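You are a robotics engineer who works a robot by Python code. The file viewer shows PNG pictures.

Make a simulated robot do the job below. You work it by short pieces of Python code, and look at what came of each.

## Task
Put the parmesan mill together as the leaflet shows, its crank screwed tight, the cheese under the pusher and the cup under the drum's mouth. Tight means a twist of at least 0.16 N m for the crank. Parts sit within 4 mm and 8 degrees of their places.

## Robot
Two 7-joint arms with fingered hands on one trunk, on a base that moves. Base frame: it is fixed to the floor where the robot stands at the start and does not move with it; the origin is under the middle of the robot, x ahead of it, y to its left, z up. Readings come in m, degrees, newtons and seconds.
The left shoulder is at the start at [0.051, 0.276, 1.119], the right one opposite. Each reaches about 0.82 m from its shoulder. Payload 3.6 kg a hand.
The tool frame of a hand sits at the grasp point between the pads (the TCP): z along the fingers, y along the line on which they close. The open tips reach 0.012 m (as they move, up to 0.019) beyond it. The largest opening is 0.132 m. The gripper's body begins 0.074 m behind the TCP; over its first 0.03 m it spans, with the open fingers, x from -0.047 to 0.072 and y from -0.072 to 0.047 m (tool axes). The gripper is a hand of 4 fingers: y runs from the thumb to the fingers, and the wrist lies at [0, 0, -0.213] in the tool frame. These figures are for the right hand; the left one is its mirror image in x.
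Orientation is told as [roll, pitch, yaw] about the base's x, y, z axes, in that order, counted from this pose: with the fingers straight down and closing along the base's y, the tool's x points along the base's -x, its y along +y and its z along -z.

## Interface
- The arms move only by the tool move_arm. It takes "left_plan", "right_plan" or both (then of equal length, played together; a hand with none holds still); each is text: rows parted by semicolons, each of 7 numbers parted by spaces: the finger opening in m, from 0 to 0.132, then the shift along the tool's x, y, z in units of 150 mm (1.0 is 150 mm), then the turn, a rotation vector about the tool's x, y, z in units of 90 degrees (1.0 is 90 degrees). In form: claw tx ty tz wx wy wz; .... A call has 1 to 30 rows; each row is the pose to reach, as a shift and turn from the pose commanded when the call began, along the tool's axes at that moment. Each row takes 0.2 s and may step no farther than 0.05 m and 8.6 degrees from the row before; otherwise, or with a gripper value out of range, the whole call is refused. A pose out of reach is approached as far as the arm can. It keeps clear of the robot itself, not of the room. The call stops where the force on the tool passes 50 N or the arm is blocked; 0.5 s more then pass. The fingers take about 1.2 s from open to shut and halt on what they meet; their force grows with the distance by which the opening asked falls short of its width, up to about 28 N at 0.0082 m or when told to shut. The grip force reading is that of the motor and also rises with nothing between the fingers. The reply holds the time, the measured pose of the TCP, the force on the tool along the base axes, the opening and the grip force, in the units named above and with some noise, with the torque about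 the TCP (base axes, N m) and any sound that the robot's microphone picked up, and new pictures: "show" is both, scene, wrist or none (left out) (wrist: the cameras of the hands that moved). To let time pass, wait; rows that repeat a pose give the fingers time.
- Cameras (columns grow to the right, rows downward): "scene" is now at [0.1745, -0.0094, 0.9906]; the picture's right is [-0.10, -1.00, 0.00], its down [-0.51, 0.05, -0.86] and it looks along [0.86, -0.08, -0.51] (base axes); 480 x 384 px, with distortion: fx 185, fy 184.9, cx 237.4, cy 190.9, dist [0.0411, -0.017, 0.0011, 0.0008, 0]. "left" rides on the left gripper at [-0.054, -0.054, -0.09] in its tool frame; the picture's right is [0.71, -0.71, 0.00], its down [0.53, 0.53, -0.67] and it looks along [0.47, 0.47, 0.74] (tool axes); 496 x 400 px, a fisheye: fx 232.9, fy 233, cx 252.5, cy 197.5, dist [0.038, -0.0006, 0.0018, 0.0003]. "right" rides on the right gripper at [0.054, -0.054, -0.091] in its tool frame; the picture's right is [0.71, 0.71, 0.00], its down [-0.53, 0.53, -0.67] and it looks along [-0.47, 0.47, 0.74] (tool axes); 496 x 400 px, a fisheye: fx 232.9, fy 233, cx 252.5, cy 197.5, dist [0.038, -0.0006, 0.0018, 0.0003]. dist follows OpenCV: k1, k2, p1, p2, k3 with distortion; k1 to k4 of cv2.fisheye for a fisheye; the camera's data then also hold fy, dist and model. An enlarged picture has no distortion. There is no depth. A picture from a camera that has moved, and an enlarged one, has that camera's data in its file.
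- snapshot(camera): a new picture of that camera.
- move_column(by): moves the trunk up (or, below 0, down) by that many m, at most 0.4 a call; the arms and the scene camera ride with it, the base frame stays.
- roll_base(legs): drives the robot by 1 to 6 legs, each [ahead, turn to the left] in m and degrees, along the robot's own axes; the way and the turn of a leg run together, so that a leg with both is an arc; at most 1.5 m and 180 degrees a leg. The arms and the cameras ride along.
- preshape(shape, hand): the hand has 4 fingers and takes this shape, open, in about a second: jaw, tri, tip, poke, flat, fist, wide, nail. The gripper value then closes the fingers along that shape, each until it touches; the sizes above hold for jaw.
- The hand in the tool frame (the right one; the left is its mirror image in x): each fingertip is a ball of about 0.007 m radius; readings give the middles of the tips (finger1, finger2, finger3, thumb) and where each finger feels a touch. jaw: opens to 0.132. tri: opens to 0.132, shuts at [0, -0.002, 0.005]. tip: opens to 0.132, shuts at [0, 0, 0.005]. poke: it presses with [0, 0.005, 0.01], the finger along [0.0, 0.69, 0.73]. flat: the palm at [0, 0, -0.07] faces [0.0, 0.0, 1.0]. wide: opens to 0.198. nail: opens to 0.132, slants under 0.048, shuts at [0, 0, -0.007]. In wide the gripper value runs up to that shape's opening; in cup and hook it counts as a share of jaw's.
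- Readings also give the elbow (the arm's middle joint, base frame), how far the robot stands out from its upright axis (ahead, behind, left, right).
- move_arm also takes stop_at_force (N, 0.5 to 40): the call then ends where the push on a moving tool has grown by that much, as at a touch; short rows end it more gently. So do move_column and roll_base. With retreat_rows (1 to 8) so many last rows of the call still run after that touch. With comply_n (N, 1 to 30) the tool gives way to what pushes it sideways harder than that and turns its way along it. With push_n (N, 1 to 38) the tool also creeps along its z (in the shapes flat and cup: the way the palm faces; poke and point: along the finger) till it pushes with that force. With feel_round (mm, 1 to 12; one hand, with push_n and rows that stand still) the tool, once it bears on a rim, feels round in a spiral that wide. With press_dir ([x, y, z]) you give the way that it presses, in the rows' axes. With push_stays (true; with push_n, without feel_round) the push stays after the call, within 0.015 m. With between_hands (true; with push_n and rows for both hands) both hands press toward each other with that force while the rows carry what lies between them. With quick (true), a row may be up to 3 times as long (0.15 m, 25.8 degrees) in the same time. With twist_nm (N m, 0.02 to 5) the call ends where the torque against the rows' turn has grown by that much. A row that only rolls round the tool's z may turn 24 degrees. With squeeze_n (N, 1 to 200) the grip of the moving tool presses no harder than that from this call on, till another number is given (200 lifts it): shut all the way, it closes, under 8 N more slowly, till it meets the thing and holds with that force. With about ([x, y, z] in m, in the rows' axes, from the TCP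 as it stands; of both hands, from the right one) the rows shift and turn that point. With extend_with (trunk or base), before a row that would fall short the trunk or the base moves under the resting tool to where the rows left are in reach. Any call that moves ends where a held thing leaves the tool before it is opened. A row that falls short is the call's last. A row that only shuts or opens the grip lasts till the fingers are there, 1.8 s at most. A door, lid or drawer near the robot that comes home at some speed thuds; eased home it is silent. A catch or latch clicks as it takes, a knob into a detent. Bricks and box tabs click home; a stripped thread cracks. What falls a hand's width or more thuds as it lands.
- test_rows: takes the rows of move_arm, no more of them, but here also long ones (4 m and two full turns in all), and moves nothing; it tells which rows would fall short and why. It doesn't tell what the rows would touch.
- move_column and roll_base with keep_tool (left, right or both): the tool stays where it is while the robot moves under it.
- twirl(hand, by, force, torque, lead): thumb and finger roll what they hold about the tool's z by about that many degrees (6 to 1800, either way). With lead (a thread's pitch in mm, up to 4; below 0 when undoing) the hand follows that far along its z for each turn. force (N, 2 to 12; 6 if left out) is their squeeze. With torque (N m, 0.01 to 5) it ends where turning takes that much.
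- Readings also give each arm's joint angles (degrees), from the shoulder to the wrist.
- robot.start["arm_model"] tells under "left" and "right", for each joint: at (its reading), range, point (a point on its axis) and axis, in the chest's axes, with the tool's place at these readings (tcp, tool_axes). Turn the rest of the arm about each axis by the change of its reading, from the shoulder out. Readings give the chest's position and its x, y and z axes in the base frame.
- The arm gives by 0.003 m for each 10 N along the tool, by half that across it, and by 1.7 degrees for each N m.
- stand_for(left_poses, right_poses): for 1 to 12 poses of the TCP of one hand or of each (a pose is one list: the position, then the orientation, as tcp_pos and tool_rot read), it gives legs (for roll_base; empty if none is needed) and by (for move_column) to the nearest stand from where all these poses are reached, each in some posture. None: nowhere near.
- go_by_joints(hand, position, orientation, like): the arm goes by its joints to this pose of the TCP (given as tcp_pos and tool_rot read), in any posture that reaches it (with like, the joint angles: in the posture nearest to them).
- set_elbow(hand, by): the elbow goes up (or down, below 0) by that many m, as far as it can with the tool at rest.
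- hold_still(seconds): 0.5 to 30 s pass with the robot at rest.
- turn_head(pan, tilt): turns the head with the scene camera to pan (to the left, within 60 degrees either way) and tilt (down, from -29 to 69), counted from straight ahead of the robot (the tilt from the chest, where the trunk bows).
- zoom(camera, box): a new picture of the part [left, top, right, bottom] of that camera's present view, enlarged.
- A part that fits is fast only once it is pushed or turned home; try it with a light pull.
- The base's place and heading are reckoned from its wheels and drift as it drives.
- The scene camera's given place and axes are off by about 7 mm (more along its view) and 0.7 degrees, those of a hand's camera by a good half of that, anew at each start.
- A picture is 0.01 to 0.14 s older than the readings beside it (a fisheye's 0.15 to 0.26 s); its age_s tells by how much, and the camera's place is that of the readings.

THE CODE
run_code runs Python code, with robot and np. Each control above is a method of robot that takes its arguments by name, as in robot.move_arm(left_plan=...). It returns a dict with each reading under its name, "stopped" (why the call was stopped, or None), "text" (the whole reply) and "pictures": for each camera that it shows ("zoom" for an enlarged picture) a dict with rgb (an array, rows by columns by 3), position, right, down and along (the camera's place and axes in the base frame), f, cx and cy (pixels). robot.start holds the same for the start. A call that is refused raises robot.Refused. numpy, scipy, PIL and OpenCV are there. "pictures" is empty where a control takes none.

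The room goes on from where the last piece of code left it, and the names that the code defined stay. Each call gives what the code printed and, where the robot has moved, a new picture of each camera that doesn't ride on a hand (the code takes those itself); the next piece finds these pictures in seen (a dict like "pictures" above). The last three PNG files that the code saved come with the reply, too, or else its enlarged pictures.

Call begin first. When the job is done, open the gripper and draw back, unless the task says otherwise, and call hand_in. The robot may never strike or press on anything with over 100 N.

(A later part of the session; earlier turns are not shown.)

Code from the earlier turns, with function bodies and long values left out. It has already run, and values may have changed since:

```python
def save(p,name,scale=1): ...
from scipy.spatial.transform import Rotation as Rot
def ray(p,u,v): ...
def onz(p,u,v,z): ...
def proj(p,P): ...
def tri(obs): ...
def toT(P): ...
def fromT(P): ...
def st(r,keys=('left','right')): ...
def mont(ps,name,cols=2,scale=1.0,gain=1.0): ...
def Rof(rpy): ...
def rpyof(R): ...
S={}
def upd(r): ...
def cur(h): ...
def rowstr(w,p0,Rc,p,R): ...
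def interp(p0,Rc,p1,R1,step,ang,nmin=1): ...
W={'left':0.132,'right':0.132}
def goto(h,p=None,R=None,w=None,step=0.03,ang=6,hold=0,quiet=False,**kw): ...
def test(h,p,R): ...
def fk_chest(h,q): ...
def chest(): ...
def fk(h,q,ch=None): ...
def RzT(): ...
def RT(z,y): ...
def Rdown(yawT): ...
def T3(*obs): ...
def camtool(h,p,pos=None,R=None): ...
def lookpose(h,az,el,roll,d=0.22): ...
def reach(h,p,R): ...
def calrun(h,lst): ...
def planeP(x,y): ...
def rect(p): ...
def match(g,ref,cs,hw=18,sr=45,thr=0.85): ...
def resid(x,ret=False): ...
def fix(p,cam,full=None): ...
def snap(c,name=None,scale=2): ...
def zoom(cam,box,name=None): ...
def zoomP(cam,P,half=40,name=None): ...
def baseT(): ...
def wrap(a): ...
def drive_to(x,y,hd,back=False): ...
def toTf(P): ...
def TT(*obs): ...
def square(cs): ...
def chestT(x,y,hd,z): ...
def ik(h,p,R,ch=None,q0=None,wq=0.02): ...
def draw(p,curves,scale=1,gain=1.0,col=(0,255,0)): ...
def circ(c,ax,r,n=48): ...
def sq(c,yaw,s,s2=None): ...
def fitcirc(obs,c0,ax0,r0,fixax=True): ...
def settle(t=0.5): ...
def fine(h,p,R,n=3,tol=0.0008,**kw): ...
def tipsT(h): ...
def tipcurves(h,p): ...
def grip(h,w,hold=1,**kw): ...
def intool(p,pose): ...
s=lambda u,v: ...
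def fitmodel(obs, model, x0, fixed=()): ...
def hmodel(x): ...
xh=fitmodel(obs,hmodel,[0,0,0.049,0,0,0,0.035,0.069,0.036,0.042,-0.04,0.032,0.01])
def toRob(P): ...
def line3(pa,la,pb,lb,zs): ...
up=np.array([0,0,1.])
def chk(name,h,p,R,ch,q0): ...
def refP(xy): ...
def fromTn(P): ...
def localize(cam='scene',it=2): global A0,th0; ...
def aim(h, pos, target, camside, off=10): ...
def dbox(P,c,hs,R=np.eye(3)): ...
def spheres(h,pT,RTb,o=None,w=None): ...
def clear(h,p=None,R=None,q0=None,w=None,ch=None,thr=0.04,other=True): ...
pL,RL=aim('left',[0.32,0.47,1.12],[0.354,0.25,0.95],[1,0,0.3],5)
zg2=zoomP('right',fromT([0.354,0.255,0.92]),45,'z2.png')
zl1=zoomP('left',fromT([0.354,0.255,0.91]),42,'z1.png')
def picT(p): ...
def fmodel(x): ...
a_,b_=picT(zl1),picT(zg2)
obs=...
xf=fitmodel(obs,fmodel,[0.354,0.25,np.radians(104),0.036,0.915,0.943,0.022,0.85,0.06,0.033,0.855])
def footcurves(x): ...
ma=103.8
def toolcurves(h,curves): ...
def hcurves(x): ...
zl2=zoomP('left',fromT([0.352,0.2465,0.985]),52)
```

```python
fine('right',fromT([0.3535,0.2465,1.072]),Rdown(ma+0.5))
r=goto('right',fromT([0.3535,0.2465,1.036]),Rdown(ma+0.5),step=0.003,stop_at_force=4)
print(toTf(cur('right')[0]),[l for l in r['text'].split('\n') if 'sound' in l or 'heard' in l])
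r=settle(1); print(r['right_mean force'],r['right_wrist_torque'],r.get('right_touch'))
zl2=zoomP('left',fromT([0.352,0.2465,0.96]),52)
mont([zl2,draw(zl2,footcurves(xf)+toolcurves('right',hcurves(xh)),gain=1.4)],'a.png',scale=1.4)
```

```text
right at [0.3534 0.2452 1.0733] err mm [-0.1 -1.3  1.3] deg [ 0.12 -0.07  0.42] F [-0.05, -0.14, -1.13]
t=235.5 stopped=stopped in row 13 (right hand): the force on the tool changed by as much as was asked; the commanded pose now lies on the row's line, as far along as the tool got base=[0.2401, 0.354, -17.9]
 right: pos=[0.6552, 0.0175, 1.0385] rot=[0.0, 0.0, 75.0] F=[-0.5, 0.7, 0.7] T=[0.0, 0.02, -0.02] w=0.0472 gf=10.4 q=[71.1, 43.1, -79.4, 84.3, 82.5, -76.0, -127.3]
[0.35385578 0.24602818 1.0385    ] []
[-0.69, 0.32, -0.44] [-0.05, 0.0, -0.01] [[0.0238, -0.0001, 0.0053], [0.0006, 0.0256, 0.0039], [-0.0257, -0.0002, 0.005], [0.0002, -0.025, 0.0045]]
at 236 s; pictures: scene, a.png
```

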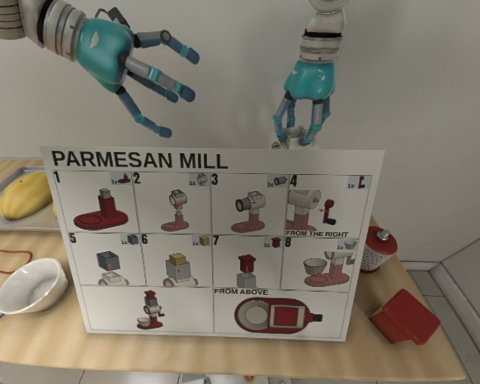

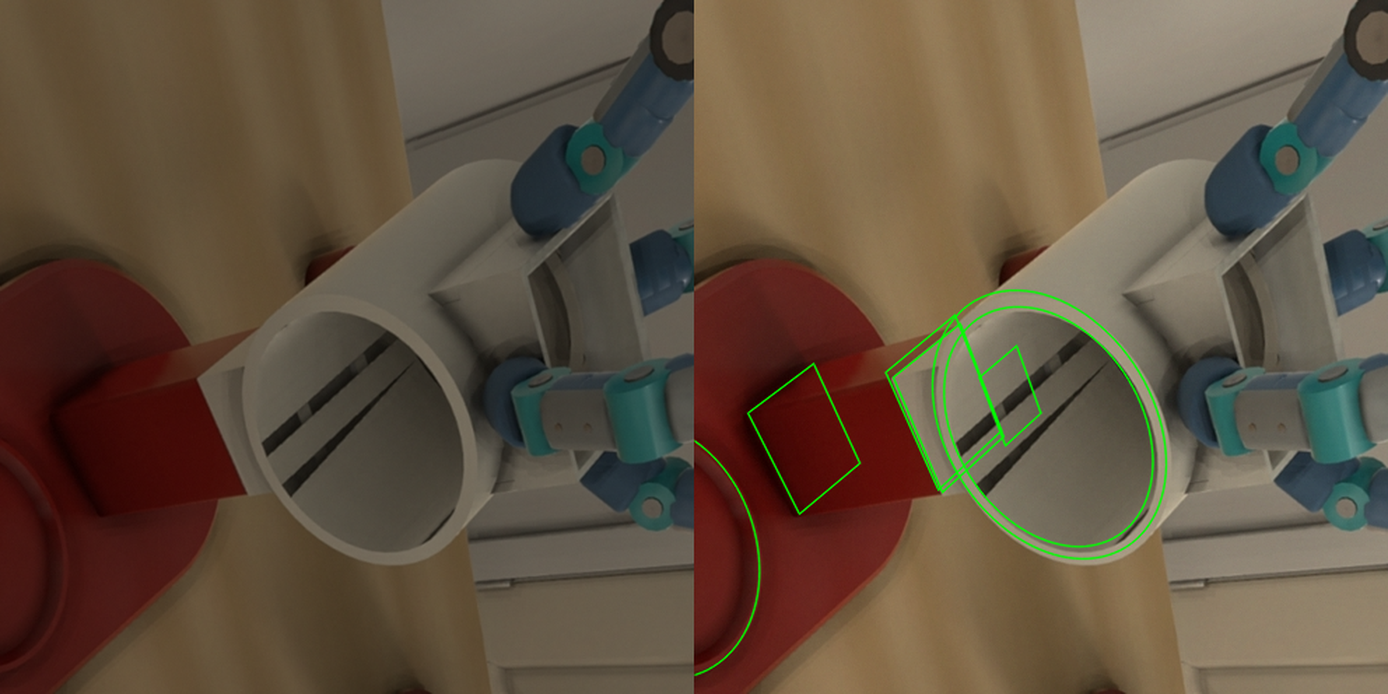

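```python
def extra(r):
    keys=('sound','heard','click','felt','twist','rolled','push')
    return [l for l in r['text'].split('\n') if any(k in l for k in keys)]
def push(h,n,rows=6,**kw):
    r=upd(robot.move_arm(**{h+'_plan':'; '.join([f'{W[h]} 0 0 0 0 0 0']*rows)},push_n=n,**kw))
    print(toTf(cur(h)[0]).round(4),r['stopped'],'F',(np.array(r[h+'_contact_force'])@RzT()).round(1),r.get(h+'_mean force'),r.get(h+'_touch'),extra(r)); return r
r=push('right',10,8)
p,R=cur('right')
r=goto('right',p+[0,0,0.006],R,step=0.001,stop_at_force=13)
r=settle(1); print(toTf(cur('right')[0]),r['right_mean force'],r.get('right_touch'))
zl2=zoomP('left',fromT([0.352,0.2465,0.93]),52)
mont([zl2,draw(zl2,footcurves(xf)+toolcurves('right',hcurves(xh)),gain=1.4)],'a.png',scale=1.4)
```

```text
[0.354  0.2452 1.0377] None F [-3.6 -3.4  9.5] [-3.52, -0.46, 8.19] [[0.0239, -0.0002, 0.0038], [0.0, 0.0248, 0.0034], [-0.0266, 0.0002, 0.0055], [0.0003, -0.0249, 0.0052]] ['heard: snap']
t=240.5 stopped=None base=[0.2401, 0.354, -17.9]
 right: pos=[0.6533, 0.0161, 1.039] rot=[0.0, -0.1, 75.1] F=[0.4, 1.8, -3.0] T=[-0.01, 0.01, -0.02] w=0.0477 gf=10.0 q=[70.9, 43.3, -79.3, 84.5, 82.4, -75.9, -127.3]
[0.3528808  0.24387889 1.0391    ] [-0.4, 2.54, -2.83] [[0.0236, -0.0002, 0.0049], [0.0, 0.0254, 0.0042], [-0.0259, 0.0001, 0.0049], [0.0001, -0.0245, 0.0052]]
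at 241 s; pictures: scene, a.png
```

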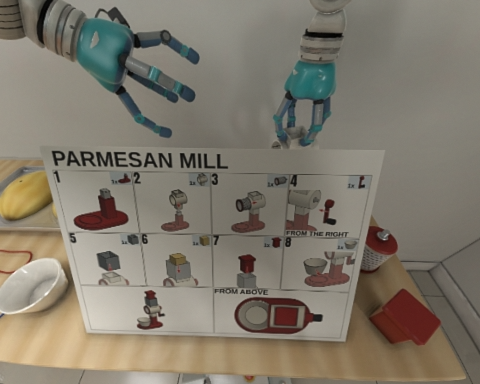

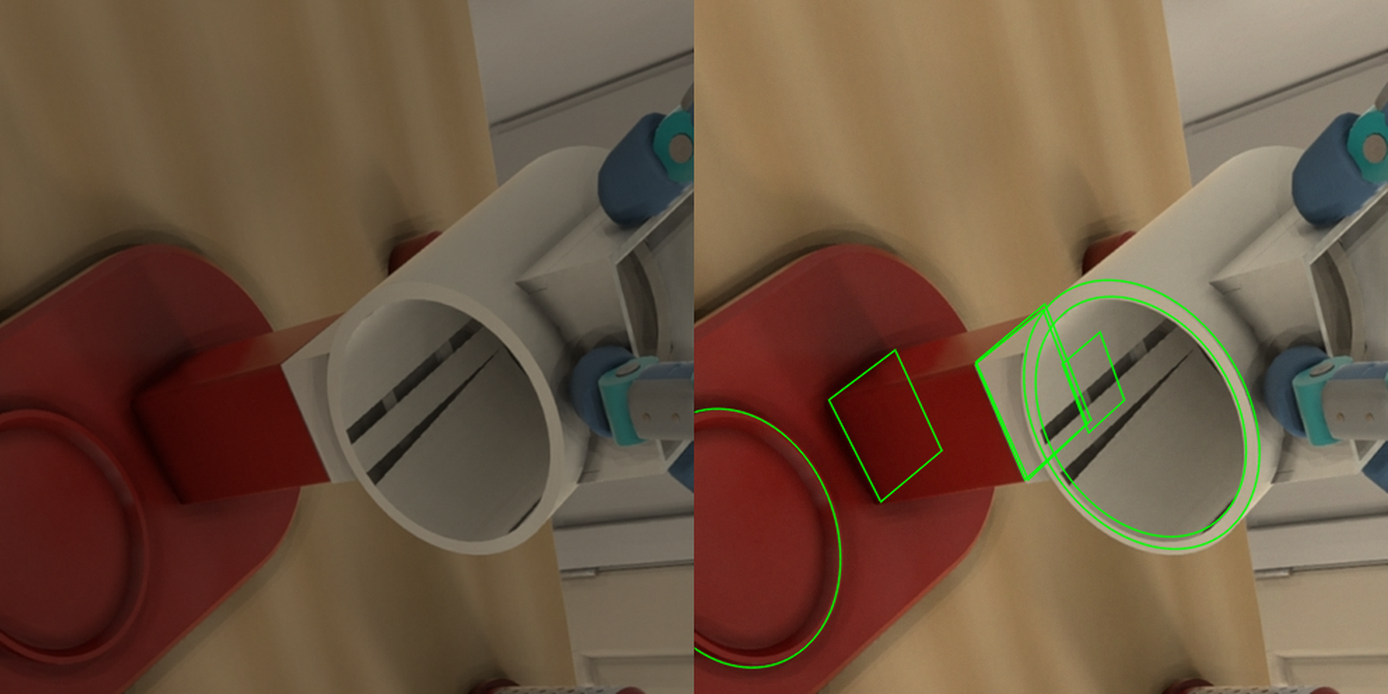

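```python
def rel(h,d,n=1,hold=0,**kw):
    # shift in table axes from the commanded pose
    p,R=cur(h); t=R.T@(RzT()@np.array(d,float))/0.15
    rows=[f'{W[h]} '+' '.join(f'{x:.5f}' for x in t*k/n)+' 0 0 0' for k in list(range(1,n+1))+[n]*hold]
    r=upd(robot.move_arm(**{h+'_plan':'; '.join(rows)},**kw))
    F=np.array(r.get(h+'_mean force') or r[h+'_contact_force'])@RzT()
    print(h,toTf(cur(h)[0]).round(4),'F',F.round(1),'T',(np.array(r[h+'_wrist_torque'])@RzT()).round(2),'w',r[h+'_gripper_width'],r['stopped'],extra(r)); return r
rel('right',[0,0,0.002],2,hold=4)
rel('right',[0,0,-0.003],2,hold=4)
grip('right',0.075,3)
goto('right',fromT([0.353,0.245,1.12]),Rdown(ma),step=0.015); settle()
zl2=zoomP('left',fromT([0.352,0.2465,0.96]),55)
zr2=zoomP('right',fromT([0.352,0.2465,0.99]),75)
mont([zl2,zr2],'a.png',scale=1.4,gain=1.4)
```

```text
right [0.3536 0.2444 1.0396] F [-2.2  1.5 -7.1] T [-0.01 -0.03 -0.02] w 0.0469 None []
right [0.3539 0.2446 1.0388] F [-2.9 -0.6  0.3] T [ 0.01  0.02 -0.01] w 0.047 None []
right w 0.0747 gf 0.1 F [-0.4, -0.9, -0.1] None [[0.0443, -0.0002, 0.0052], [-0.0007, 0.0438, 0.0053], [-0.0437, 0.0005, 0.005], [-0.0007, -0.0444, 0.005]] []
t=248.3 stopped=None base=[0.2401, 0.354, -17.9]
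 right: pos=[0.6531, 0.0176, 1.1203] rot=[-0.1, -0.1, 74.5] F=[-0.1, -0.5, 0.9] T=[-0.04, 0.01, -0.01] w=0.0748 gf=0.1 q=[76.9, 47.5, -74.7, 89.6, 87.8, -83.7, -125.3]
at 249 s; pictures: scene, a.png
```

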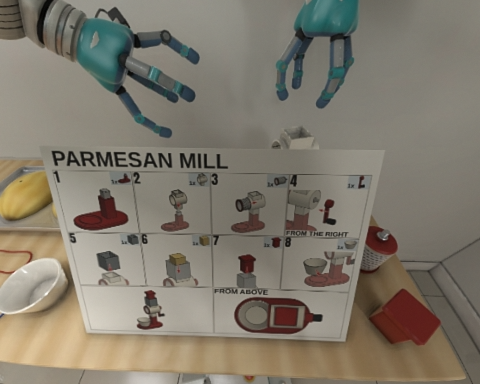

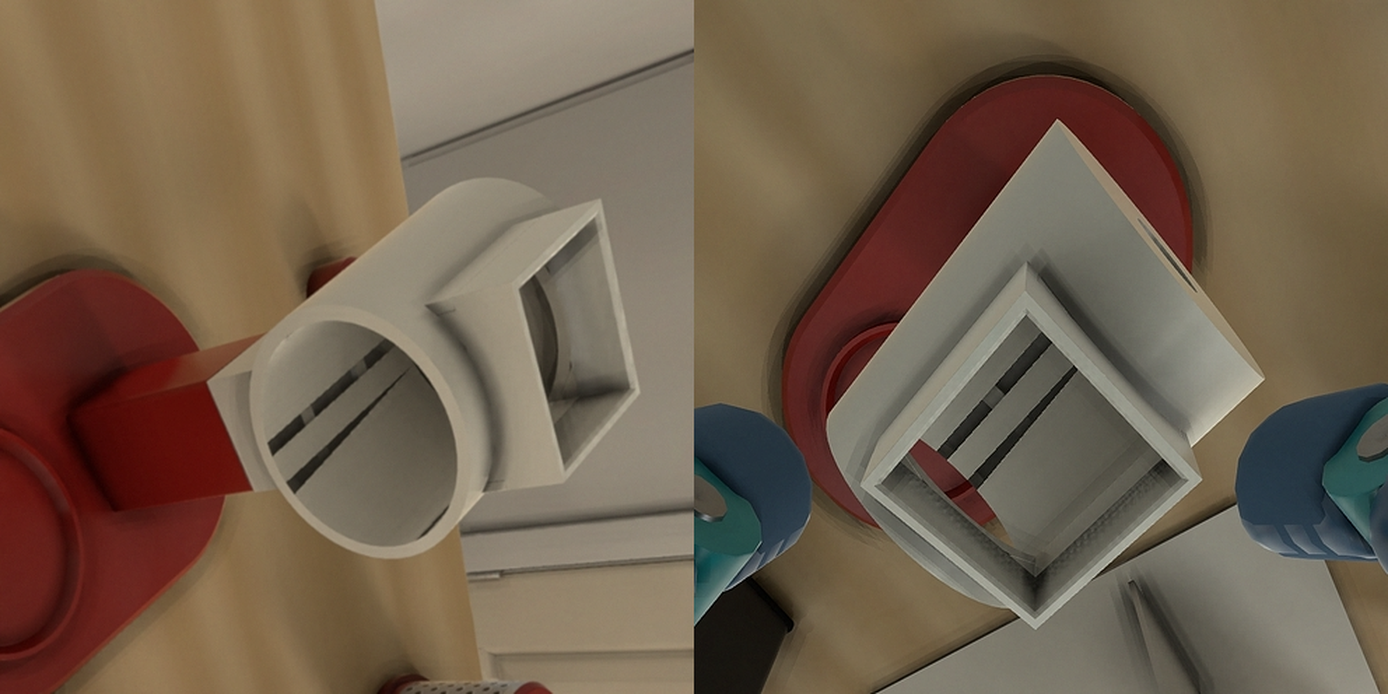

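```python
s=lambda u,v,k=1.4:((u+.5)/k-.5,(v+.5)/k-.5)
cs_=[TT((zl2,*s(*a)),(zr2,*s(*b))) for a,b in [((519,289),(168,486)),((599,199),(333,298)),((640,391),(508,481)),((563,484),(341,629))]]
colc,colyaw=square(cs_)
mv=np.array([np.cos(np.radians(ma)),np.sin(np.radians(ma)),0])
cm,rm,_=fitcirc([(zl2,[s(*a) for a in[(249,385),(275,322),(330,305),(420,345),(472,450),(455,525),(395,558),(300,515)]]),(zr2,[s(*a) for a in[(133,435),(150,480),(215,560),(300,605)]])],colc+0.038*mv-[0,0,0.05],mv,0.035)
print((cm-colc)@mv,(cm-colc)@np.cross(up,mv),cm[2]-colc[2])
goto('right',fromT([0.35,0.12,1.14]),Rdown(60),w=0.10,step=0.03,ang=7)
goto('right',fromT([0.30,0.07,1.06]),Rdown(10),step=0.03,ang=7); settle(); clear('right')
g3=snap('right','wr.png')
```

```text
[0.37   0.2774 1.0411] [1.6 1.6]
[0.3824 0.2303 1.0402] [0.2 0.2]
[0.335  0.2179 1.0405] [0.6 0.6]
[0.3225 0.266  1.04  ] [0.9 0.9]
centre [0.3525 0.2479 1.0404] yaw 14.4 sides [0.0487 0.049  0.0498 0.0488]
circle [0.3433 0.2846 0.9908] r 0.0349 ax [-0.239  0.971  0.   ] res [0.1 0.2 0.8 0.1 0.4 0.3 0.2 0.2 0.4 0.3 0.4 1.3]
0.03780573866487555 0.00012982763113638206 -0.04958675439511295
t=250.6 stopped=None base=[0.2401, 0.354, -17.9]
 right: pos=[0.5913, -0.0913, 1.1394] rot=[0.0, 0.0, 30.8] F=[-0.5, -0.7, 0.2] T=[-0.02, -0.06, 0.02] w=0.0962 gf=0.1 q=[72.8, 67.2, -72.8, 98.7, 91.5, -82.9, -92.3]
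t=252.7 stopped=None base=[0.2401, 0.354, -17.9]
 right: pos=[0.5211, -0.1088, 1.0616] rot=[-0.2, 0.2, -19.0] F=[-0.8, -0.1, 0.2] T=[-0.02, -0.02, 0.01] w=0.0962 gf=0.0 q=[60.6, 74.7, -75.4, 109.3, 83.3, -72.3, -40.6]
right [ 60.  75. -75. 109.  83. -72. -41.] e 0.0 elbow [ 0.136 -0.149  1.367] []
at 253 s; pictures: scene, wr.png
```

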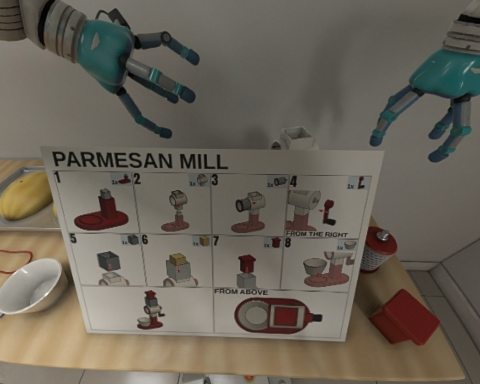

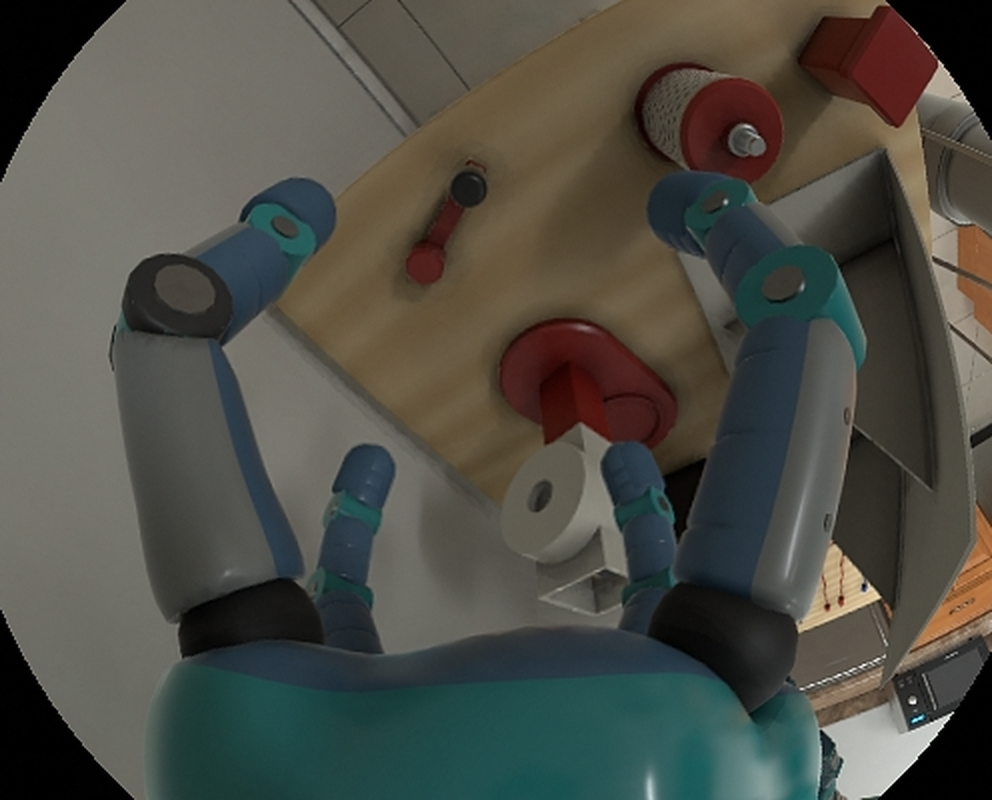

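```python
colc=np.array([0.3525,0.2475,1.0404]); ma=104.1; mv=np.array([np.cos(np.radians(ma)),np.sin(np.radians(ma)),0]); axc=colc-[0,0,0.0496]
zk1=zoomP('right',fromT([0.39,0.085,0.85]),42)
goto('right',fromT([0.23,0.03,1.04]),Rdown(10),step=0.03,ang=7); settle(); clear('right')
zd1=zoomP('right',fromT([0.195,0.10,0.89]),62)
r=upd(robot.turn_head(pan=-50,tilt=45)); settle()
zd2=zoomP('scene',fromT([0.195,0.10,0.89]),30)
mont([zd1,zd2],'a.png',scale=1.4,gain=1.5)
```

```text
t=254.3 stopped=None base=[0.2401, 0.354, -17.9]
 right: pos=[0.444, -0.111, 1.0381] rot=[-0.2, -0.2, -19.5] F=[-0.1, -0.4, 0.1] T=[0.01, 0.01, -0.03] w=0.0962 gf=0.0 q=[52.6, 84.8, -76.9, 122.5, 76.6, -65.4, -36.0]
right [ 52.  85. -77. 122.  77. -65. -36.] e 0.0 elbow [ 0.09  -0.186  1.378] []
at 257 s; pictures: scene, a.png
```

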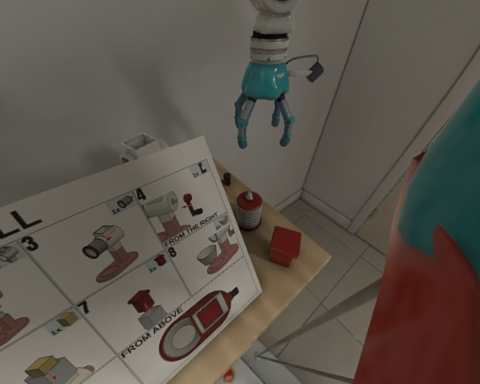

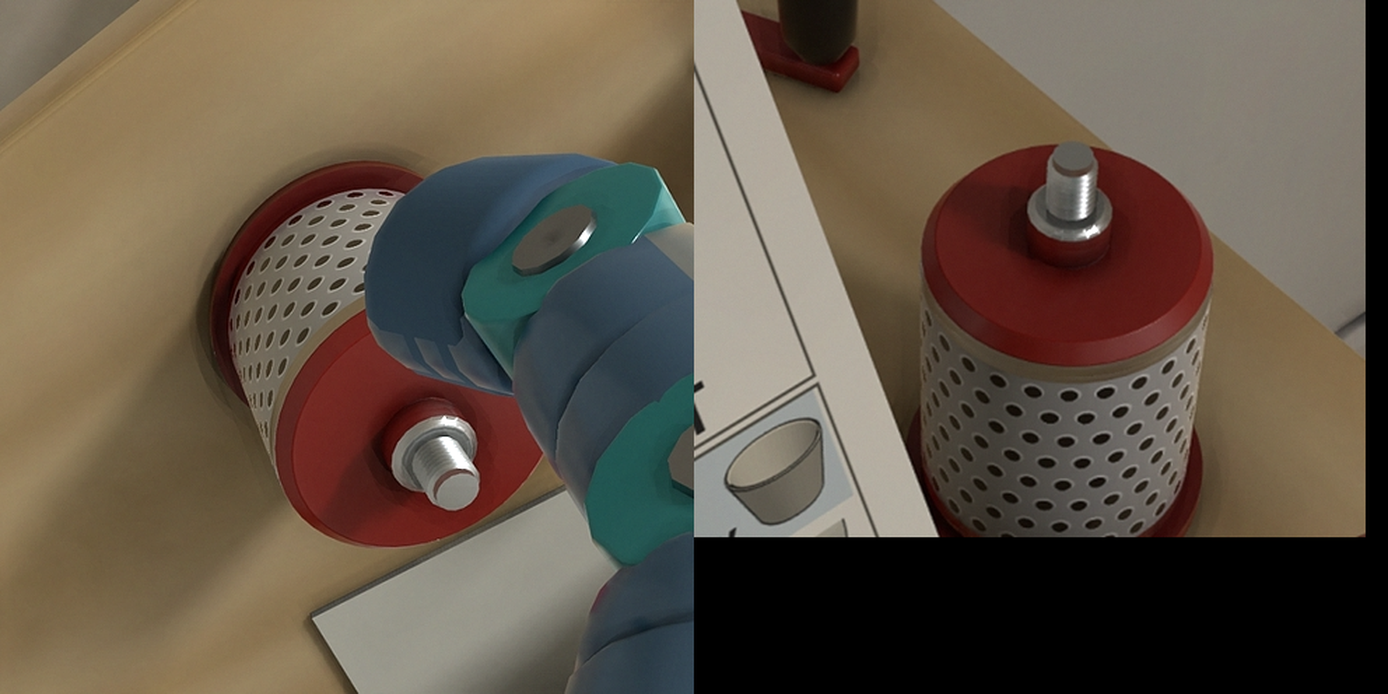

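```python
def dmodel(x):
    c=np.array([x[0],x[1],0]); 
    return {'tip':c+[0,0,x[2]],'sh':circ(c+[0,0,x[3]],up,x[4],64),'top':circ(c+[0,0,x[5]],up,x[6],96),'cap':circ(c+[0,0,x[7]],up,x[8],96),'fl':circ(c+[0,0,x[9]],up,x[10],96)}
a_,b_=picT(zd1),picT(zd2); s2=lambda u,v:s(u-694,v)
obs=[(a_,'tip',[s(456,491)]),(b_,'tip',[s2(1073,157)]),
(a_,'sh',[s(*a) for a in[(391,460),(410,425),(445,414),(478,445),(410,488)]]),(b_,'sh',[s2(*a) for a in[(1028,210),(1045,235),(1075,243),(1112,215)]]),
(a_,'top',[s(*a) for a in[(293,450),(310,385),(360,335),(310,505),(370,540)]]),(b_,'top',[s2(*a) for a in[(934,235),(965,300),(1070,341),(1160,312),(1201,245),(1150,165),(1000,158)]]),
(a_,'cap',[s(*a) for a in[(275,440),(295,370),(350,318)]]),(b_,'cap',[s2(*a) for a in[(922,260),(960,325),(1065,367),(1165,333),(1213,255)]]),
(a_,'fl',[s(*a) for a in[(209,320),(230,245),(290,180),(365,160),(410,170),(235,390)]]),(b_,'fl',[s2(*a) for a in[(1203,465),(1198,430),(910,430)]])]
xd=fitmodel(obs,dmodel,[0.195,0.1,0.945,0.93,0.008,0.92,0.028,0.917,0.031,0.843,0.035])
mont([draw(z,list(dmodel(xd).values()),gain=1.5) for z in(zd1,zd2)],'a.png')
```

```text
x [0.1771 0.1059 0.943  0.9277 0.0085 0.9192 0.0267 0.9154 0.0296 0.8442
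 0.0341] rms 0.35 max 0.99
at 257 s; pictures: a.png
```

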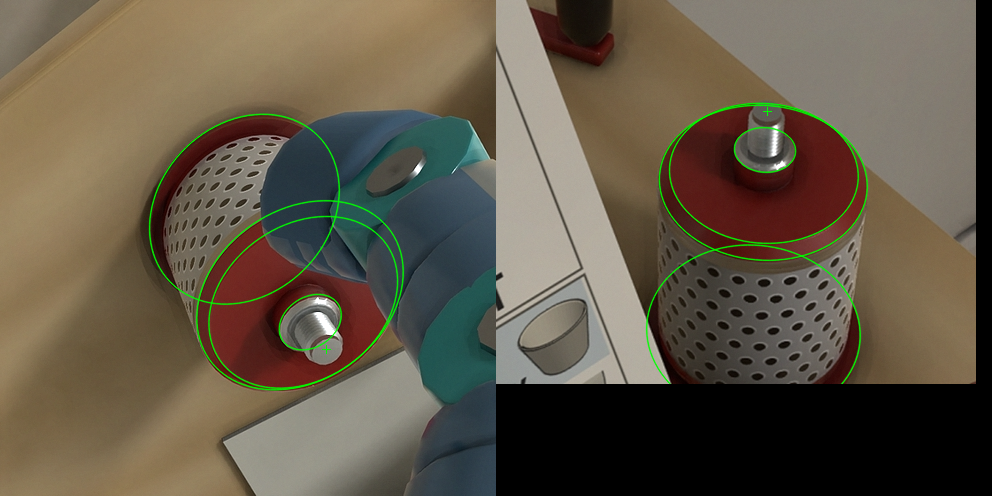

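```python
dc=np.array([0.1771,0.1059,0.0])
clear('right',fromT([dc[0],dc[1],0.909]),Rdown(45),w=0.085)
def Rcam(h,z,c):
    # tool frame with axis z and the camera lying toward c (table axes)
    z=np.array(z,float);z/=np.linalg.norm(z);c=np.array(c,float);c-=z*(c@z);c/=np.linalg.norm(c);t=np.cross(z,c)
    return RT(z,(-c+t) if h=='right' else (-c-t))
hd=np.radians(11.3); fw=np.array([np.cos(hd),np.sin(hd),0]); lf=np.array([-np.sin(hd),np.cos(hd),0]); b=baseT()
Hc=np.array([b[0],b[1],1.30])+0.40*fw
for c in (up,fw,-up,-fw):
    print(c.round(1)); clear('right',fromT(Hc-0.028*lf),Rcam('right',lf,c),w=0.06,other=False,q0=[50,60,-50,100,60,-20,0])
    clear('left',fromT(Hc+0.028*lf),Rcam('left',-lf,c),w=0.06,other=False,q0=[50,60,-50,100,-60,20,0])
print('insertion')
for stand in [(-0.18,0.50,-20,1.25),(-0.18,0.50,-20,1.36),(-0.18,0.45,-10,1.25)]:
    ch=chestT(*stand); print(stand)
    for a in (0.15,0.10,0.045):
        t=np.radians(13); z=-mv*np.cos(t)-up*np.sin(t)
        clear('left',fromT(axc+a*mv),Rcam('left',z,up),w=0.06,ch=ch,q0=[60,60,-60,90,-60,20,0])
```

```text
right [ 46.  63. -89. 116.  53. -61. -51.] e 0.0 elbow [ 0.129 -0.133  1.278] ['leaf:fore 29']
[0. 0. 1.]
right [ 43.  49. -42. 114. 135. -32.  72.] e 0.0 elbow [ 0.152 -0.08   1.241] []
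left [ 37.  38. -31. 113. -64.  42. -95.] e 0.0 elbow [-0.036  0.82   1.19 ] []
[1.  0.2 0. ]
right [ 60.  60. -66. 115.  -2.  24. -56.] e 0.0 elbow [ 0.176 -0.094  1.328] []
left [ 43.  47. -41. 114. -50.  33. -14.] e 0.0 elbow [-0.03   0.848  1.232] []
[-0. -0. -1.]
right [ 73.  63. -82. 115.  26.  27.  10.] e 0.0 elbow [ 0.185 -0.088  1.377] []
left [ 55.  55. -58. 114. -20.  24.  50.] e 0.0 elbow [-0.018  0.87   1.296] []
[-1.  -0.2 -0. ]
right [ 36.  39. -29. 114. 117. -44.  -5.] e 0.0 elbow [ 0.132 -0.051  1.187] []
left [ 68.  60. -75. 115.  15.  24. 109.] e 0.0 elbow [-0.006  0.873  1.355] []
insertion
(-0.18, 0.5, -20, 1.25)
left [  34.   44.  -54.  103. -127.   10.  -45.] e 0.0 elbow [0.173 0.866 1.072] ['leaf:fore 22', 'strut:fore 33', 'box:finger 2']
left [  39.   37.  -56.   95. -129.   11.  -43.] e 0.0 elbow [0.187 0.819 1.067] ['leaf:fore 18', 'strut:fore 24', 'box:palm 18']
left [  46.   29.  -58.   85. -128.   10.  -43.] e 0.0 elbow [0.2   0.765 1.073] ['leaf:fore 9', 'strut:fore 21', 'box:palm 27']
(-0.18, 0.5, -20, 1.36)
left [  43.   41.  -80.   84. -112.  -16.  -55.] e 0.0 elbow [0.195 0.83  1.191] ['leaf:fore 11', 'strut:fore 33', 'box:finger 2']
left [  48.   33.  -82.   76. -110.  -16.  -53.] e 0.0 elbow [0.204 0.781 1.19 ] ['leaf:fore -2', 'strut:fore 24', 'box:palm 18']
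left [  54.   24.  -87.   63. -110.  -18.  -47.] e 0.0 elbow [0.209 0.72  1.198] ['leaf:fore -6', 'strut:fore 30', 'box:palm 27']
(-0.18, 0.45, -10, 1.25)
left [  59.   47.  -84.   97. -113.  -10.  -44.] e 0.0 elbow [0.174 0.841 1.159] ['leaf:fore 12', 'strut:fore 33', 'box:finger 2']
left [  61.   39.  -83.   89. -110.   -8.  -45.] e 0.0 elbow [0.186 0.797 1.149] ['leaf:fore -0', 'strut:fore 24', 'box:palm 18']
left [  66.   29.  -86.   79. -109.   -9.  -42.] e 0.0 elbow [0.197 0.741 1.153] ['leaf:fore -15', 'strut:fore 26', 'box:palm 27']
at 257 s; pictures: none, as the robot has not moved
```

```python
goto('left',fromT([0.30,0.58,1.27]),RL,step=0.03,ang=6)
goto('right',fromT([dc[0],dc[1]-0.01,1.03]),Rdown(45),w=0.085,step=0.02,ang=6); clear('right')
fine('right',fromT([dc[0],dc[1],0.975]),Rdown(45)); clear('right')
zd3=zoomP('right',fromT([dc[0],dc[1],0.915]),75)
zd4=zoomP('scene',fromT([dc[0],dc[1],0.95]),50)
mont([draw(z,list(dmodel(xd).values()),gain=1.5) for z in(zd3,zd4)],'a.png')
```

```text
t=258.5 stopped=None base=[0.2401, 0.354, -17.9]
 left: pos=[0.7697, 0.334, 1.2698] rot=[-52.2, 18.4, -0.8] F=[-0.4, -0.5, 0.0] T=[-0.01, -0.03, 0.05] w=0.1076 gf=0.0 q=[74.0, 62.5, -66.0, 90.7, -45.1, 54.2, -35.1]
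t=260.1 stopped=None base=[0.2401, 0.354, -17.9]
 right: pos=[0.4257, -0.0247, 1.032] rot=[-0.3, 0.0, 16.0] F=[-0.5, -0.1, 0.4] T=[0.0, -0.02, 0.01] w=0.0841 gf=0.1 q=[54.2, 76.5, -81.0, 133.3, 66.7, -70.0, -51.3]
right [ 54.  76. -81. 133.  66. -70. -51.] e 0.0 elbow [ 0.118 -0.164  1.356] []
right at [0.1761 0.1064 0.9751] err mm [-1.   0.5  0.1] deg [-0.21 -0.07  0.02] F [0.04, -0.14, 0.07]
right [ 49.  69. -84. 126.  59. -67. -50.] e 0.0 elbow [ 0.127 -0.148  1.315] ['leaf:finger 36']
at 265 s; pictures: scene, a.png
```

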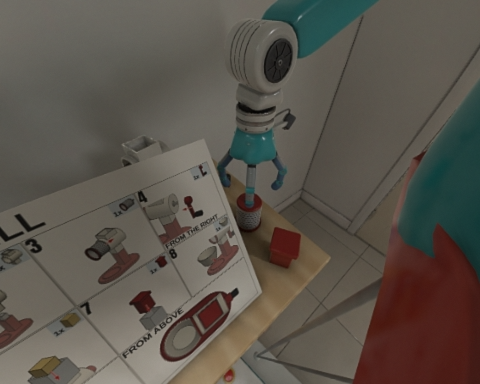

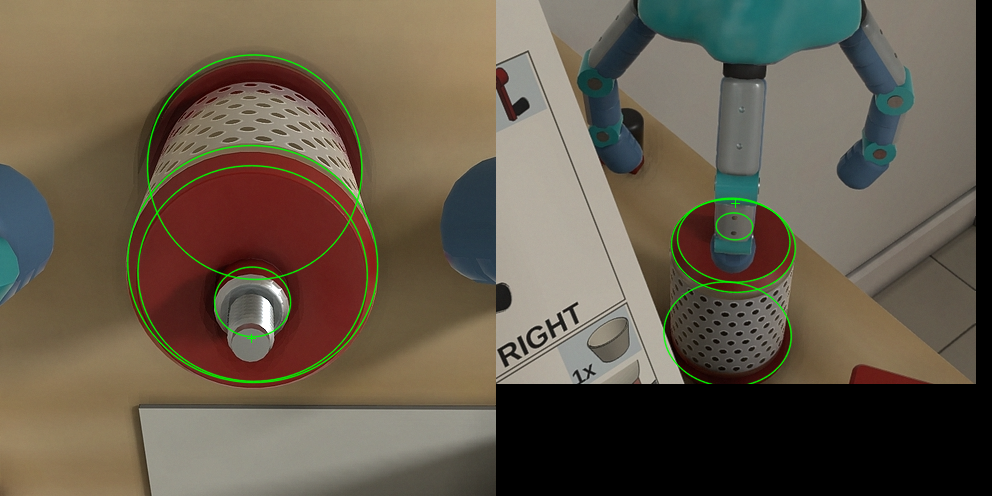

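```python
dc=np.array([0.1771,0.1072,0.0])
goto('right',fromT([dc[0],dc[1],0.925]),Rdown(45),step=0.01,stop_at_force=4)
fine('right',fromT([dc[0],dc[1],0.907]),Rdown(45)); clear('right')
grip('right',0.067,2,squeeze_n=4)
grip('right',0.054,3,squeeze_n=4)
grip('right',0.050,3,squeeze_n=9)
if S['right_gripper_width']>0.055:
    goto('right',fromT([dc[0],dc[1]-0.005,0.96]),Rdown(45),step=0.01)
    r=settle(1); print(r['right_mean force'],r.get('right_touch'))
zd4=zoomP('scene',fromT([dc[0],dc[1],0.94]),50,'z1.png')
```

```text
t=268.0 stopped=None base=[0.2401, 0.354, -17.9]
 right: pos=[0.4342, -0.0169, 0.9245] rot=[0.5, 0.2, 15.4] F=[-0.2, 0.6, -0.6] T=[-0.03, 0.01, -0.04] w=0.0841 gf=0.1 q=[45.1, 64.2, -85.6, 118.0, 55.2, -63.0, -51.5]
right at [0.1767 0.1076 0.9065] err mm [-0.4  0.4 -0.5] deg [0.28 0.   0.12] F [-0.13, 0.06, 0.22]
right [ 43.  62. -86. 115.  53. -61. -52.] e 0.0 elbow [ 0.124 -0.133  1.273] ['leaf:fore 28']
right w 0.0657 gf 0.0 F [-0.2, -0.2, 0.1] None [[0.0404, -0.0001, 0.006], [-0.0004, 0.041, 0.005], [-0.0399, 0.0005, 0.0062], [-0.0004, -0.04, 0.0049]] []
right w 0.0563 gf 4.1 F [0.6, -1.3, 0.0] None [[0.0358, 0.0002, 0.005], [-0.0003, 0.0341, 0.0047], [-0.0337, -0.0005, 0.005], [-0.0005, -0.0354, 0.0055]] ['right_touch: [[0.0307, 0.001, 0.0053], [-0.0017, 0.0289, 0.0051], [-0.0286, -0.0007, 0.0043], [0.0011, -0.0306, 0.0053]]']
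right w 0.0553 gf 8.6 F [-0.8, 0.3, 0.9] None [[0.0337, 0.0006, 0.0049], [-0.0003, 0.0341, 0.0047], [-0.0337, -0.0005, 0.005], [0.001, -0.0333, 0.0056]] ['right_touch: [[0.0307, -0.0002, 0.0046], [-0.0006, 0.0281, 0.0047], [-0.0291, -0.0006, 0.005], [-0.0008, -0.0299, 0.005]]']
t=277.8 stopped=None base=[0.2401, 0.354, -17.9]
 right: pos=[0.4308, -0.0233, 0.9603] rot=[0.0, 0.3, 15.8] F=[0.5, 0.1, -0.2] T=[0.02, -0.01, 0.01] w=0.0553 gf=9.3 q=[47.5, 68.8, -84.0, 123.6, 58.3, -65.6, -51.9]
[0.0, 0.06, -0.86] [[0.0308, 0.0, 0.005], [-0.0005, 0.0283, 0.0047], [-0.0284, 0.0001, 0.0054], [-0.0001, -0.0301, 0.0047]]
at 279 s; pictures: scene, z1.png
```

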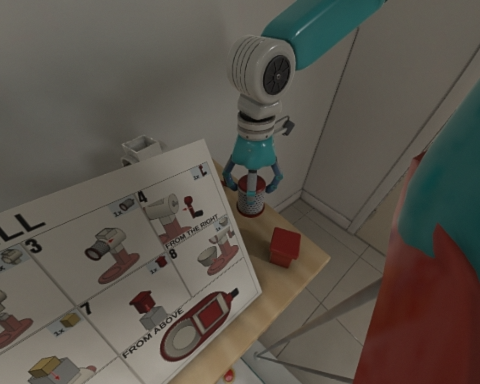

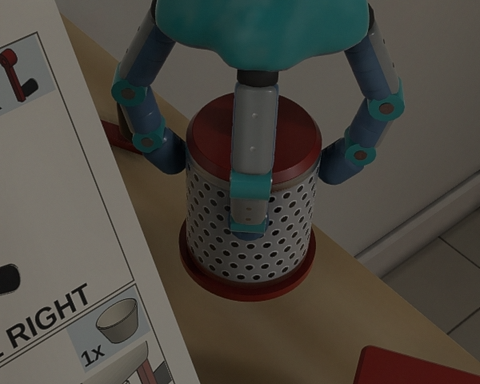

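```python
goto('right',fromT([0.22,0.06,1.10]),Rdown(45),step=0.02)
goto('right',fromT([0.24,0.08,1.30]),Rdown(45),step=0.025); clear('right')
def rotv(v,ax,deg): return Rot.from_rotvec(np.array(ax)/np.linalg.norm(ax)*np.radians(deg)).apply(v)
Hc=np.array([b[0],b[1],1.31])+0.40*fw
for dn in (0,15,25):
  zr=lf*np.cos(np.radians(dn))-up*np.sin(np.radians(dn))
  for c in (-up,fw,-fw):
    print(dn,c.round(1),reach('right',fromT(Hc-0.028*zr),Rcam('right',zr,c))[1][:170].split('\n')[0])
  zl=rotv(-zr,np.cross(up,-zr),15)
  print(dn,'left',zl.round(2),reach('left',fromT(Hc+0.10*zr),Rcam('left',zl,up))[1][:170].split('\n')[0])
```

```text
t=280.8 stopped=None base=[0.2401, 0.354, -17.9]
 right: pos=[0.4456, -0.0769, 1.1011] rot=[0.1, -0.3, 15.7] F=[0.4, 0.6, -0.4] T=[0.0, -0.01, -0.03] w=0.0553 gf=9.2 q=[59.7, 86.6, -74.2, 129.9, 83.0, -71.9, -65.8]
t=283.0 stopped=None base=[0.24, 0.354, -17.9]
 right: pos=[0.4758, -0.0732, 1.2993] rot=[0.1, 0.3, 15.7] F=[0.0, -0.6, -1.2] T=[0.03, 0.01, 0.02] w=0.0551 gf=8.3 q=[83.2, 88.3, -61.6, 121.0, 110.7, -96.5, -70.1]
right [ 83.  88. -62. 121. 110. -96. -70.] e 0.0 elbow [ 0.096 -0.167  1.472] []
0 [-0. -0. -1.] every row is in reach
0 [1.  0.2 0. ] right hand would fall short: row 13 (row 13: joint 7 at its end (1 is at the shoulder); short by 0.004 m and 2.0 degrees; another posture of the arm reaches the last pose
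0 [-1.  -0.2 -0. ] every row is in reach
0 left [ 0.19 -0.95 -0.26] every row is in reach
15 [-0. -0. -1.] every row is in reach
15 [1.  0.2 0. ] every row is in reach
15 [-1.  -0.2 -0. ] every row is in reach
15 left [ 0.2  -0.98 -0.  ] every row is in reach
25 [-0. -0. -1.] every row is in reach
25 [1.  0.2 0. ] every row is in reach
25 [-1.  -0.2 -0. ] every row is in reach
25 left [ 0.19 -0.97  0.17] every row is in reach
at 283 s; pictures: scene
```

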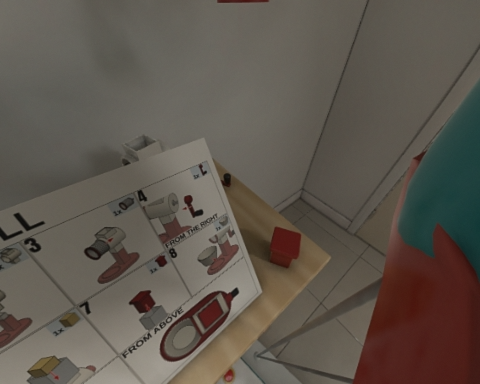

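```python
dn=15; zr=lf*np.cos(np.radians(dn))-up*np.sin(np.radians(dn)); zl=rotv(-zr,np.cross(up,-zr),15)
RRh=Rcam('right',zr,-up); RLh=Rcam('left',zl,up)
goto('left',fromT(Hc+0.15*zr),RLh,w=0.10,step=0.03,ang=6); clear('left')
goto('right',fromT(Hc-0.04*zr),RRh,step=0.02,ang=4); 
r=upd(robot.turn_head(pan=0,tilt=-12)); r=settle(1); clear('right'); print(r.get('right_touch'))
ze1=zoomP('scene',fromT(Hc),62); ze2=zoomP('left',fromT(Hc+0.01*zr),70)
mont([ze1,ze2],'a.png',scale=1.4,gain=1.2)
```

```text
t=286.0 stopped=None base=[0.2401, 0.354, -17.9]
 left: pos=[0.6656, 0.3698, 1.271] rot=[-90.0, -44.8, -18.0] F=[0.7, -0.5, -0.9] T=[-0.02, -0.02, -0.02] w=0.0971 gf=0.0 q=[27.3, 55.3, -26.8, 109.7, -36.8, 51.0, -119.2]
left [  27.   55.  -27.  109.  -37.   51. -119.] e 0.0 elbow [-0.112  0.881  1.224] []
t=290.4 stopped=None base=[0.24, 0.354, -17.9]
 right: pos=[0.6105, 0.1958, 1.3237] rot=[69.2, -43.4, -3.3] F=[-0.6, 0.5, -1.1] T=[-0.01, 0.0, 0.01] w=0.0557 gf=8.8 q=[60.0, 59.3, -51.1, 116.4, 129.1, -33.8, -91.1]
right [ 60.  59. -51. 116. 129. -34. -91.] e 0.0 elbow [ 0.178 -0.093  1.336] []
[[0.0299, 0.0004, 0.0047], [-0.0005, 0.0284, 0.0048], [-0.0292, 0.0006, 0.006], [0.0002, -0.0299, 0.0052]]
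at 293 s; pictures: scene, a.png
```

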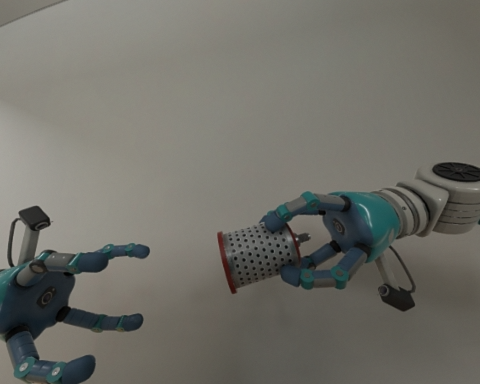

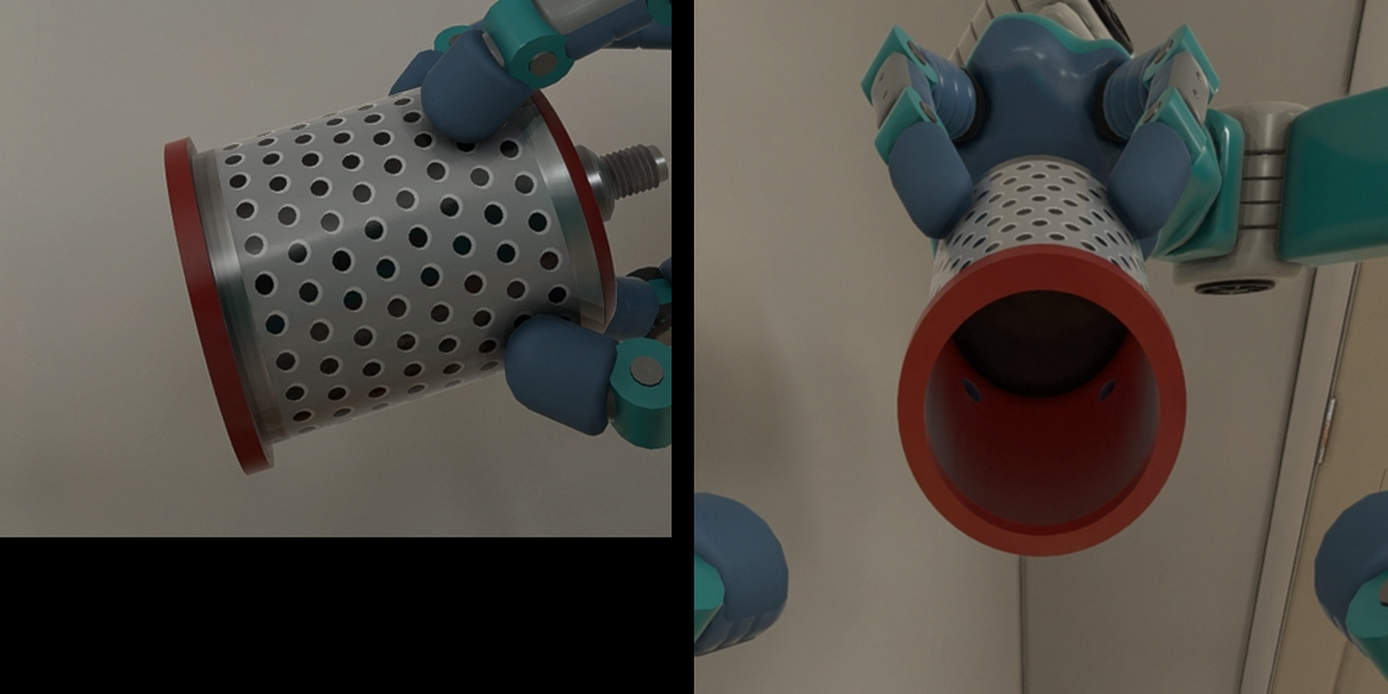

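```python
def axis_from(d0,a,b):
    u=np.cross(d0,[0.3,0.5,0.8]);u/=np.linalg.norm(u);v=np.cross(d0,u); d=d0+a*u+b*v; return d/np.linalg.norm(d)
def drumcurves(c,d,rf=0.0341,ri=0.028):
    return {'m':circ(c,d,rf,96),'mi':circ(c,d,ri,96),'f':circ(c+0.0055*d,d,rf,96),'cap':circ(c+0.0774*d,d,0.0296,96),'top':circ(c+0.081*d,d,0.0267,96),'tip':c+0.105*d,'sh':circ(c+0.0897*d,d,0.0085,48)}
def fitdrum(obs,sil,c0,d0):
    def model(x):
        d=axis_from(d0,x[3],x[4]); M=drumcurves(x[:3],d,x[5],x[6])
        for i,(p,uv) in enumerate(sil):
            o,r_=ray(p,*uv); n=np.cross(d,o-x[:3]); n/=np.linalg.norm(n); sgn=np.sign(n@r_)
            e=(o-x[:3])-d*((o-x[:3])@d); L=np.linalg.norm(e); e/=L; ca=0.0296/L; q=x[:3]+0.0296*(ca*e+sgn*np.sqrt(1-ca*ca)*n)
            M['s%d'%i]=np.array([q-0.05*d,q+0.15*d])
        return M
    x=fitmodel(obs+[(p,'s%d'%i,[uv]) for i,(p,uv) in enumerate(sil)],model,[*c0,0,0,0.0341,0.028],fixed=[(5,1000),(6,300)])
    return x[:3],axis_from(d0,x[3],x[4])
a_,b_=picT(ze1),picT(ze2)
obs=[(b_,'m',[s2(*a) for a in[(897,405),(925,305),(1040,245),(1155,300),(1186,405),(1150,505),(1040,556),(930,505)]]),(b_,'mi',[s2(*a) for a in[(924,410),(960,322),(1040,290),(1125,325),(1160,410),(1040,536)]]),
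(a_,'m',[s(*a) for a in[(165,145),(170,215),(195,320),(225,420),(247,474)]]),(a_,'f',[s(*a) for a in[(192,140),(194,210),(216,300),(248,400),(273,463)]]),(a_,'tip',[s(664,163)])]
sil=[(a_,s(*a)) for a in[(230,146),(390,96),(290,437),(490,371)]]
pR,RR=cur('right'); dpred=-(RzT().T@RR[:,2]); cpred=toTf(pR)-dpred*0.069
cD,dD=fitdrum(obs,sil,cpred,dpred); print('pred',cpred.round(4),dpred.round(3),'fit',cD.round(4),dD.round(3))
mont([draw(z,list(drumcurves(cD,dD).values()),gain=1.2) for z in(ze1,ze2)],'a.png')
```

```text
x [ 0.2134  0.4428  1.3044 -0.0215 -0.0147  0.0345  0.0277] rms 0.4 max 0.81
pred [0.2149 0.4453 1.3056] [ 0.19  -0.947  0.26 ] fit [0.2134 0.4428 1.3044] [ 0.215 -0.94   0.265]
at 293 s; pictures: a.png
```

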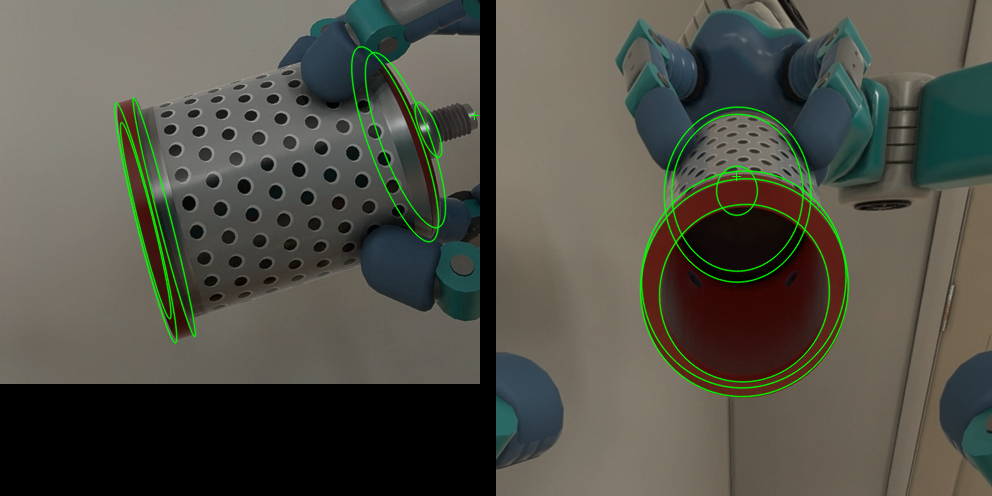

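```python
zL=rotv(dD,np.cross(up,dD),15); print(zL,np.degrees(np.arccos(zL@dD)))
RLg=Rcam('left',zL,up); pLg=cD+0.024*dD-0.005*zL
goto('left',fromT(pLg-0.06*dD),RLg,w=0.09,step=0.02); 
goto('left',fromT(pLg-0.005*dD),RLg,step=0.01,stop_at_force=3)
fine('left',fromT(pLg),RLg); clear('left')
ze1=zoomP('scene',fromT(cD+0.035*dD),70)
grip('left',0.072,2,squeeze_n=4)
grip('left',0.054,3,squeeze_n=4)
print(S['right_contact_force'],S.get('right_touch'))
ze3=zoomP('scene',fromT(cD+0.035*dD),70)
mont([ze1,ze3],'a.png',scale=1.4,gain=1.2)
```

```text
[ 0.22299707 -0.97480127  0.00589783] 15.000000000000018
t=294.6 stopped=None base=[0.24, 0.354, -17.9]
 left: pos=[0.6409, 0.3007, 1.2944] rot=[-90.7, -44.9, -15.8] F=[-1.1, 0.4, 0.4] T=[0.0, 0.0, 0.02] w=0.0887 gf=0.0 q=[36.5, 51.4, -35.9, 115.5, -45.1, 36.0, -109.6]
t=297.5 stopped=None base=[0.2401, 0.354, -17.9]
 left: pos=[0.6238, 0.242, 1.3135] rot=[-90.2, -45.3, -16.1] F=[-0.8, -0.2, -0.3] T=[-0.02, 0.0, 0.0] w=0.0887 gf=0.0 q=[46.7, 46.9, -44.8, 115.2, -51.9, 27.0, -101.3]
left at [0.2179 0.4249 1.3098] err mm [ 0.5 -0.2 -0.9] deg [ 0.33 -0.23  0.16] F [0.11, 0.07, 0.24]
left [  47.   47.  -45.  115.  -51.   27. -102.] e 0.0 elbow [-0.018  0.844  1.249] ['other:finger-finger 15']
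left w 0.0721 gf 0.1 F [-0.4, 0.2, -0.2] None [[-0.0431, 0.0004, 0.0052], [-0.0005, 0.0425, 0.0057], [0.0415, 0.0001, 0.0055], [-0.0002, -0.043, 0.0051]] ['right_touch: [[0.03, -0.0002, 0.0051], [-0.0001, 0.0292, 0.0052], [-0.0287, -0.0003, 0.0047], [-0.0005, -0.03, 0.005]]']
left w 0.0574 gf 3.6 F [1.2, -0.4, 0.2] None [[-0.0361, 0.0004, 0.0046], [-0.0001, 0.0349, 0.005], [0.0341, 0.0008, 0.0047], [0.0001, -0.0354, 0.0056]] ['left_touch: [[-0.0309, -0.0001, 0.0054], [0.002, 0.0315, 0.0039], [0.0302, 0.0001, 0.0041], [-0.0004, -0.0304, 0.006]]', 'right_touch: [[0.0304, -0.0002, 0.0046], [0.0007, 0.0292, 0.0046], [-0.0289, -0.0003, 0.0057], [-0.0007, -0.0297, 0.0057]]']
[-0.3, -0.8, -1.4] [[0.0304, -0.0002, 0.0046], [0.0007, 0.0292, 0.0046], [-0.0289, -0.0003, 0.0057], [-0.0007, -0.0297, 0.0057]]
at 305 s; pictures: scene, a.png
```

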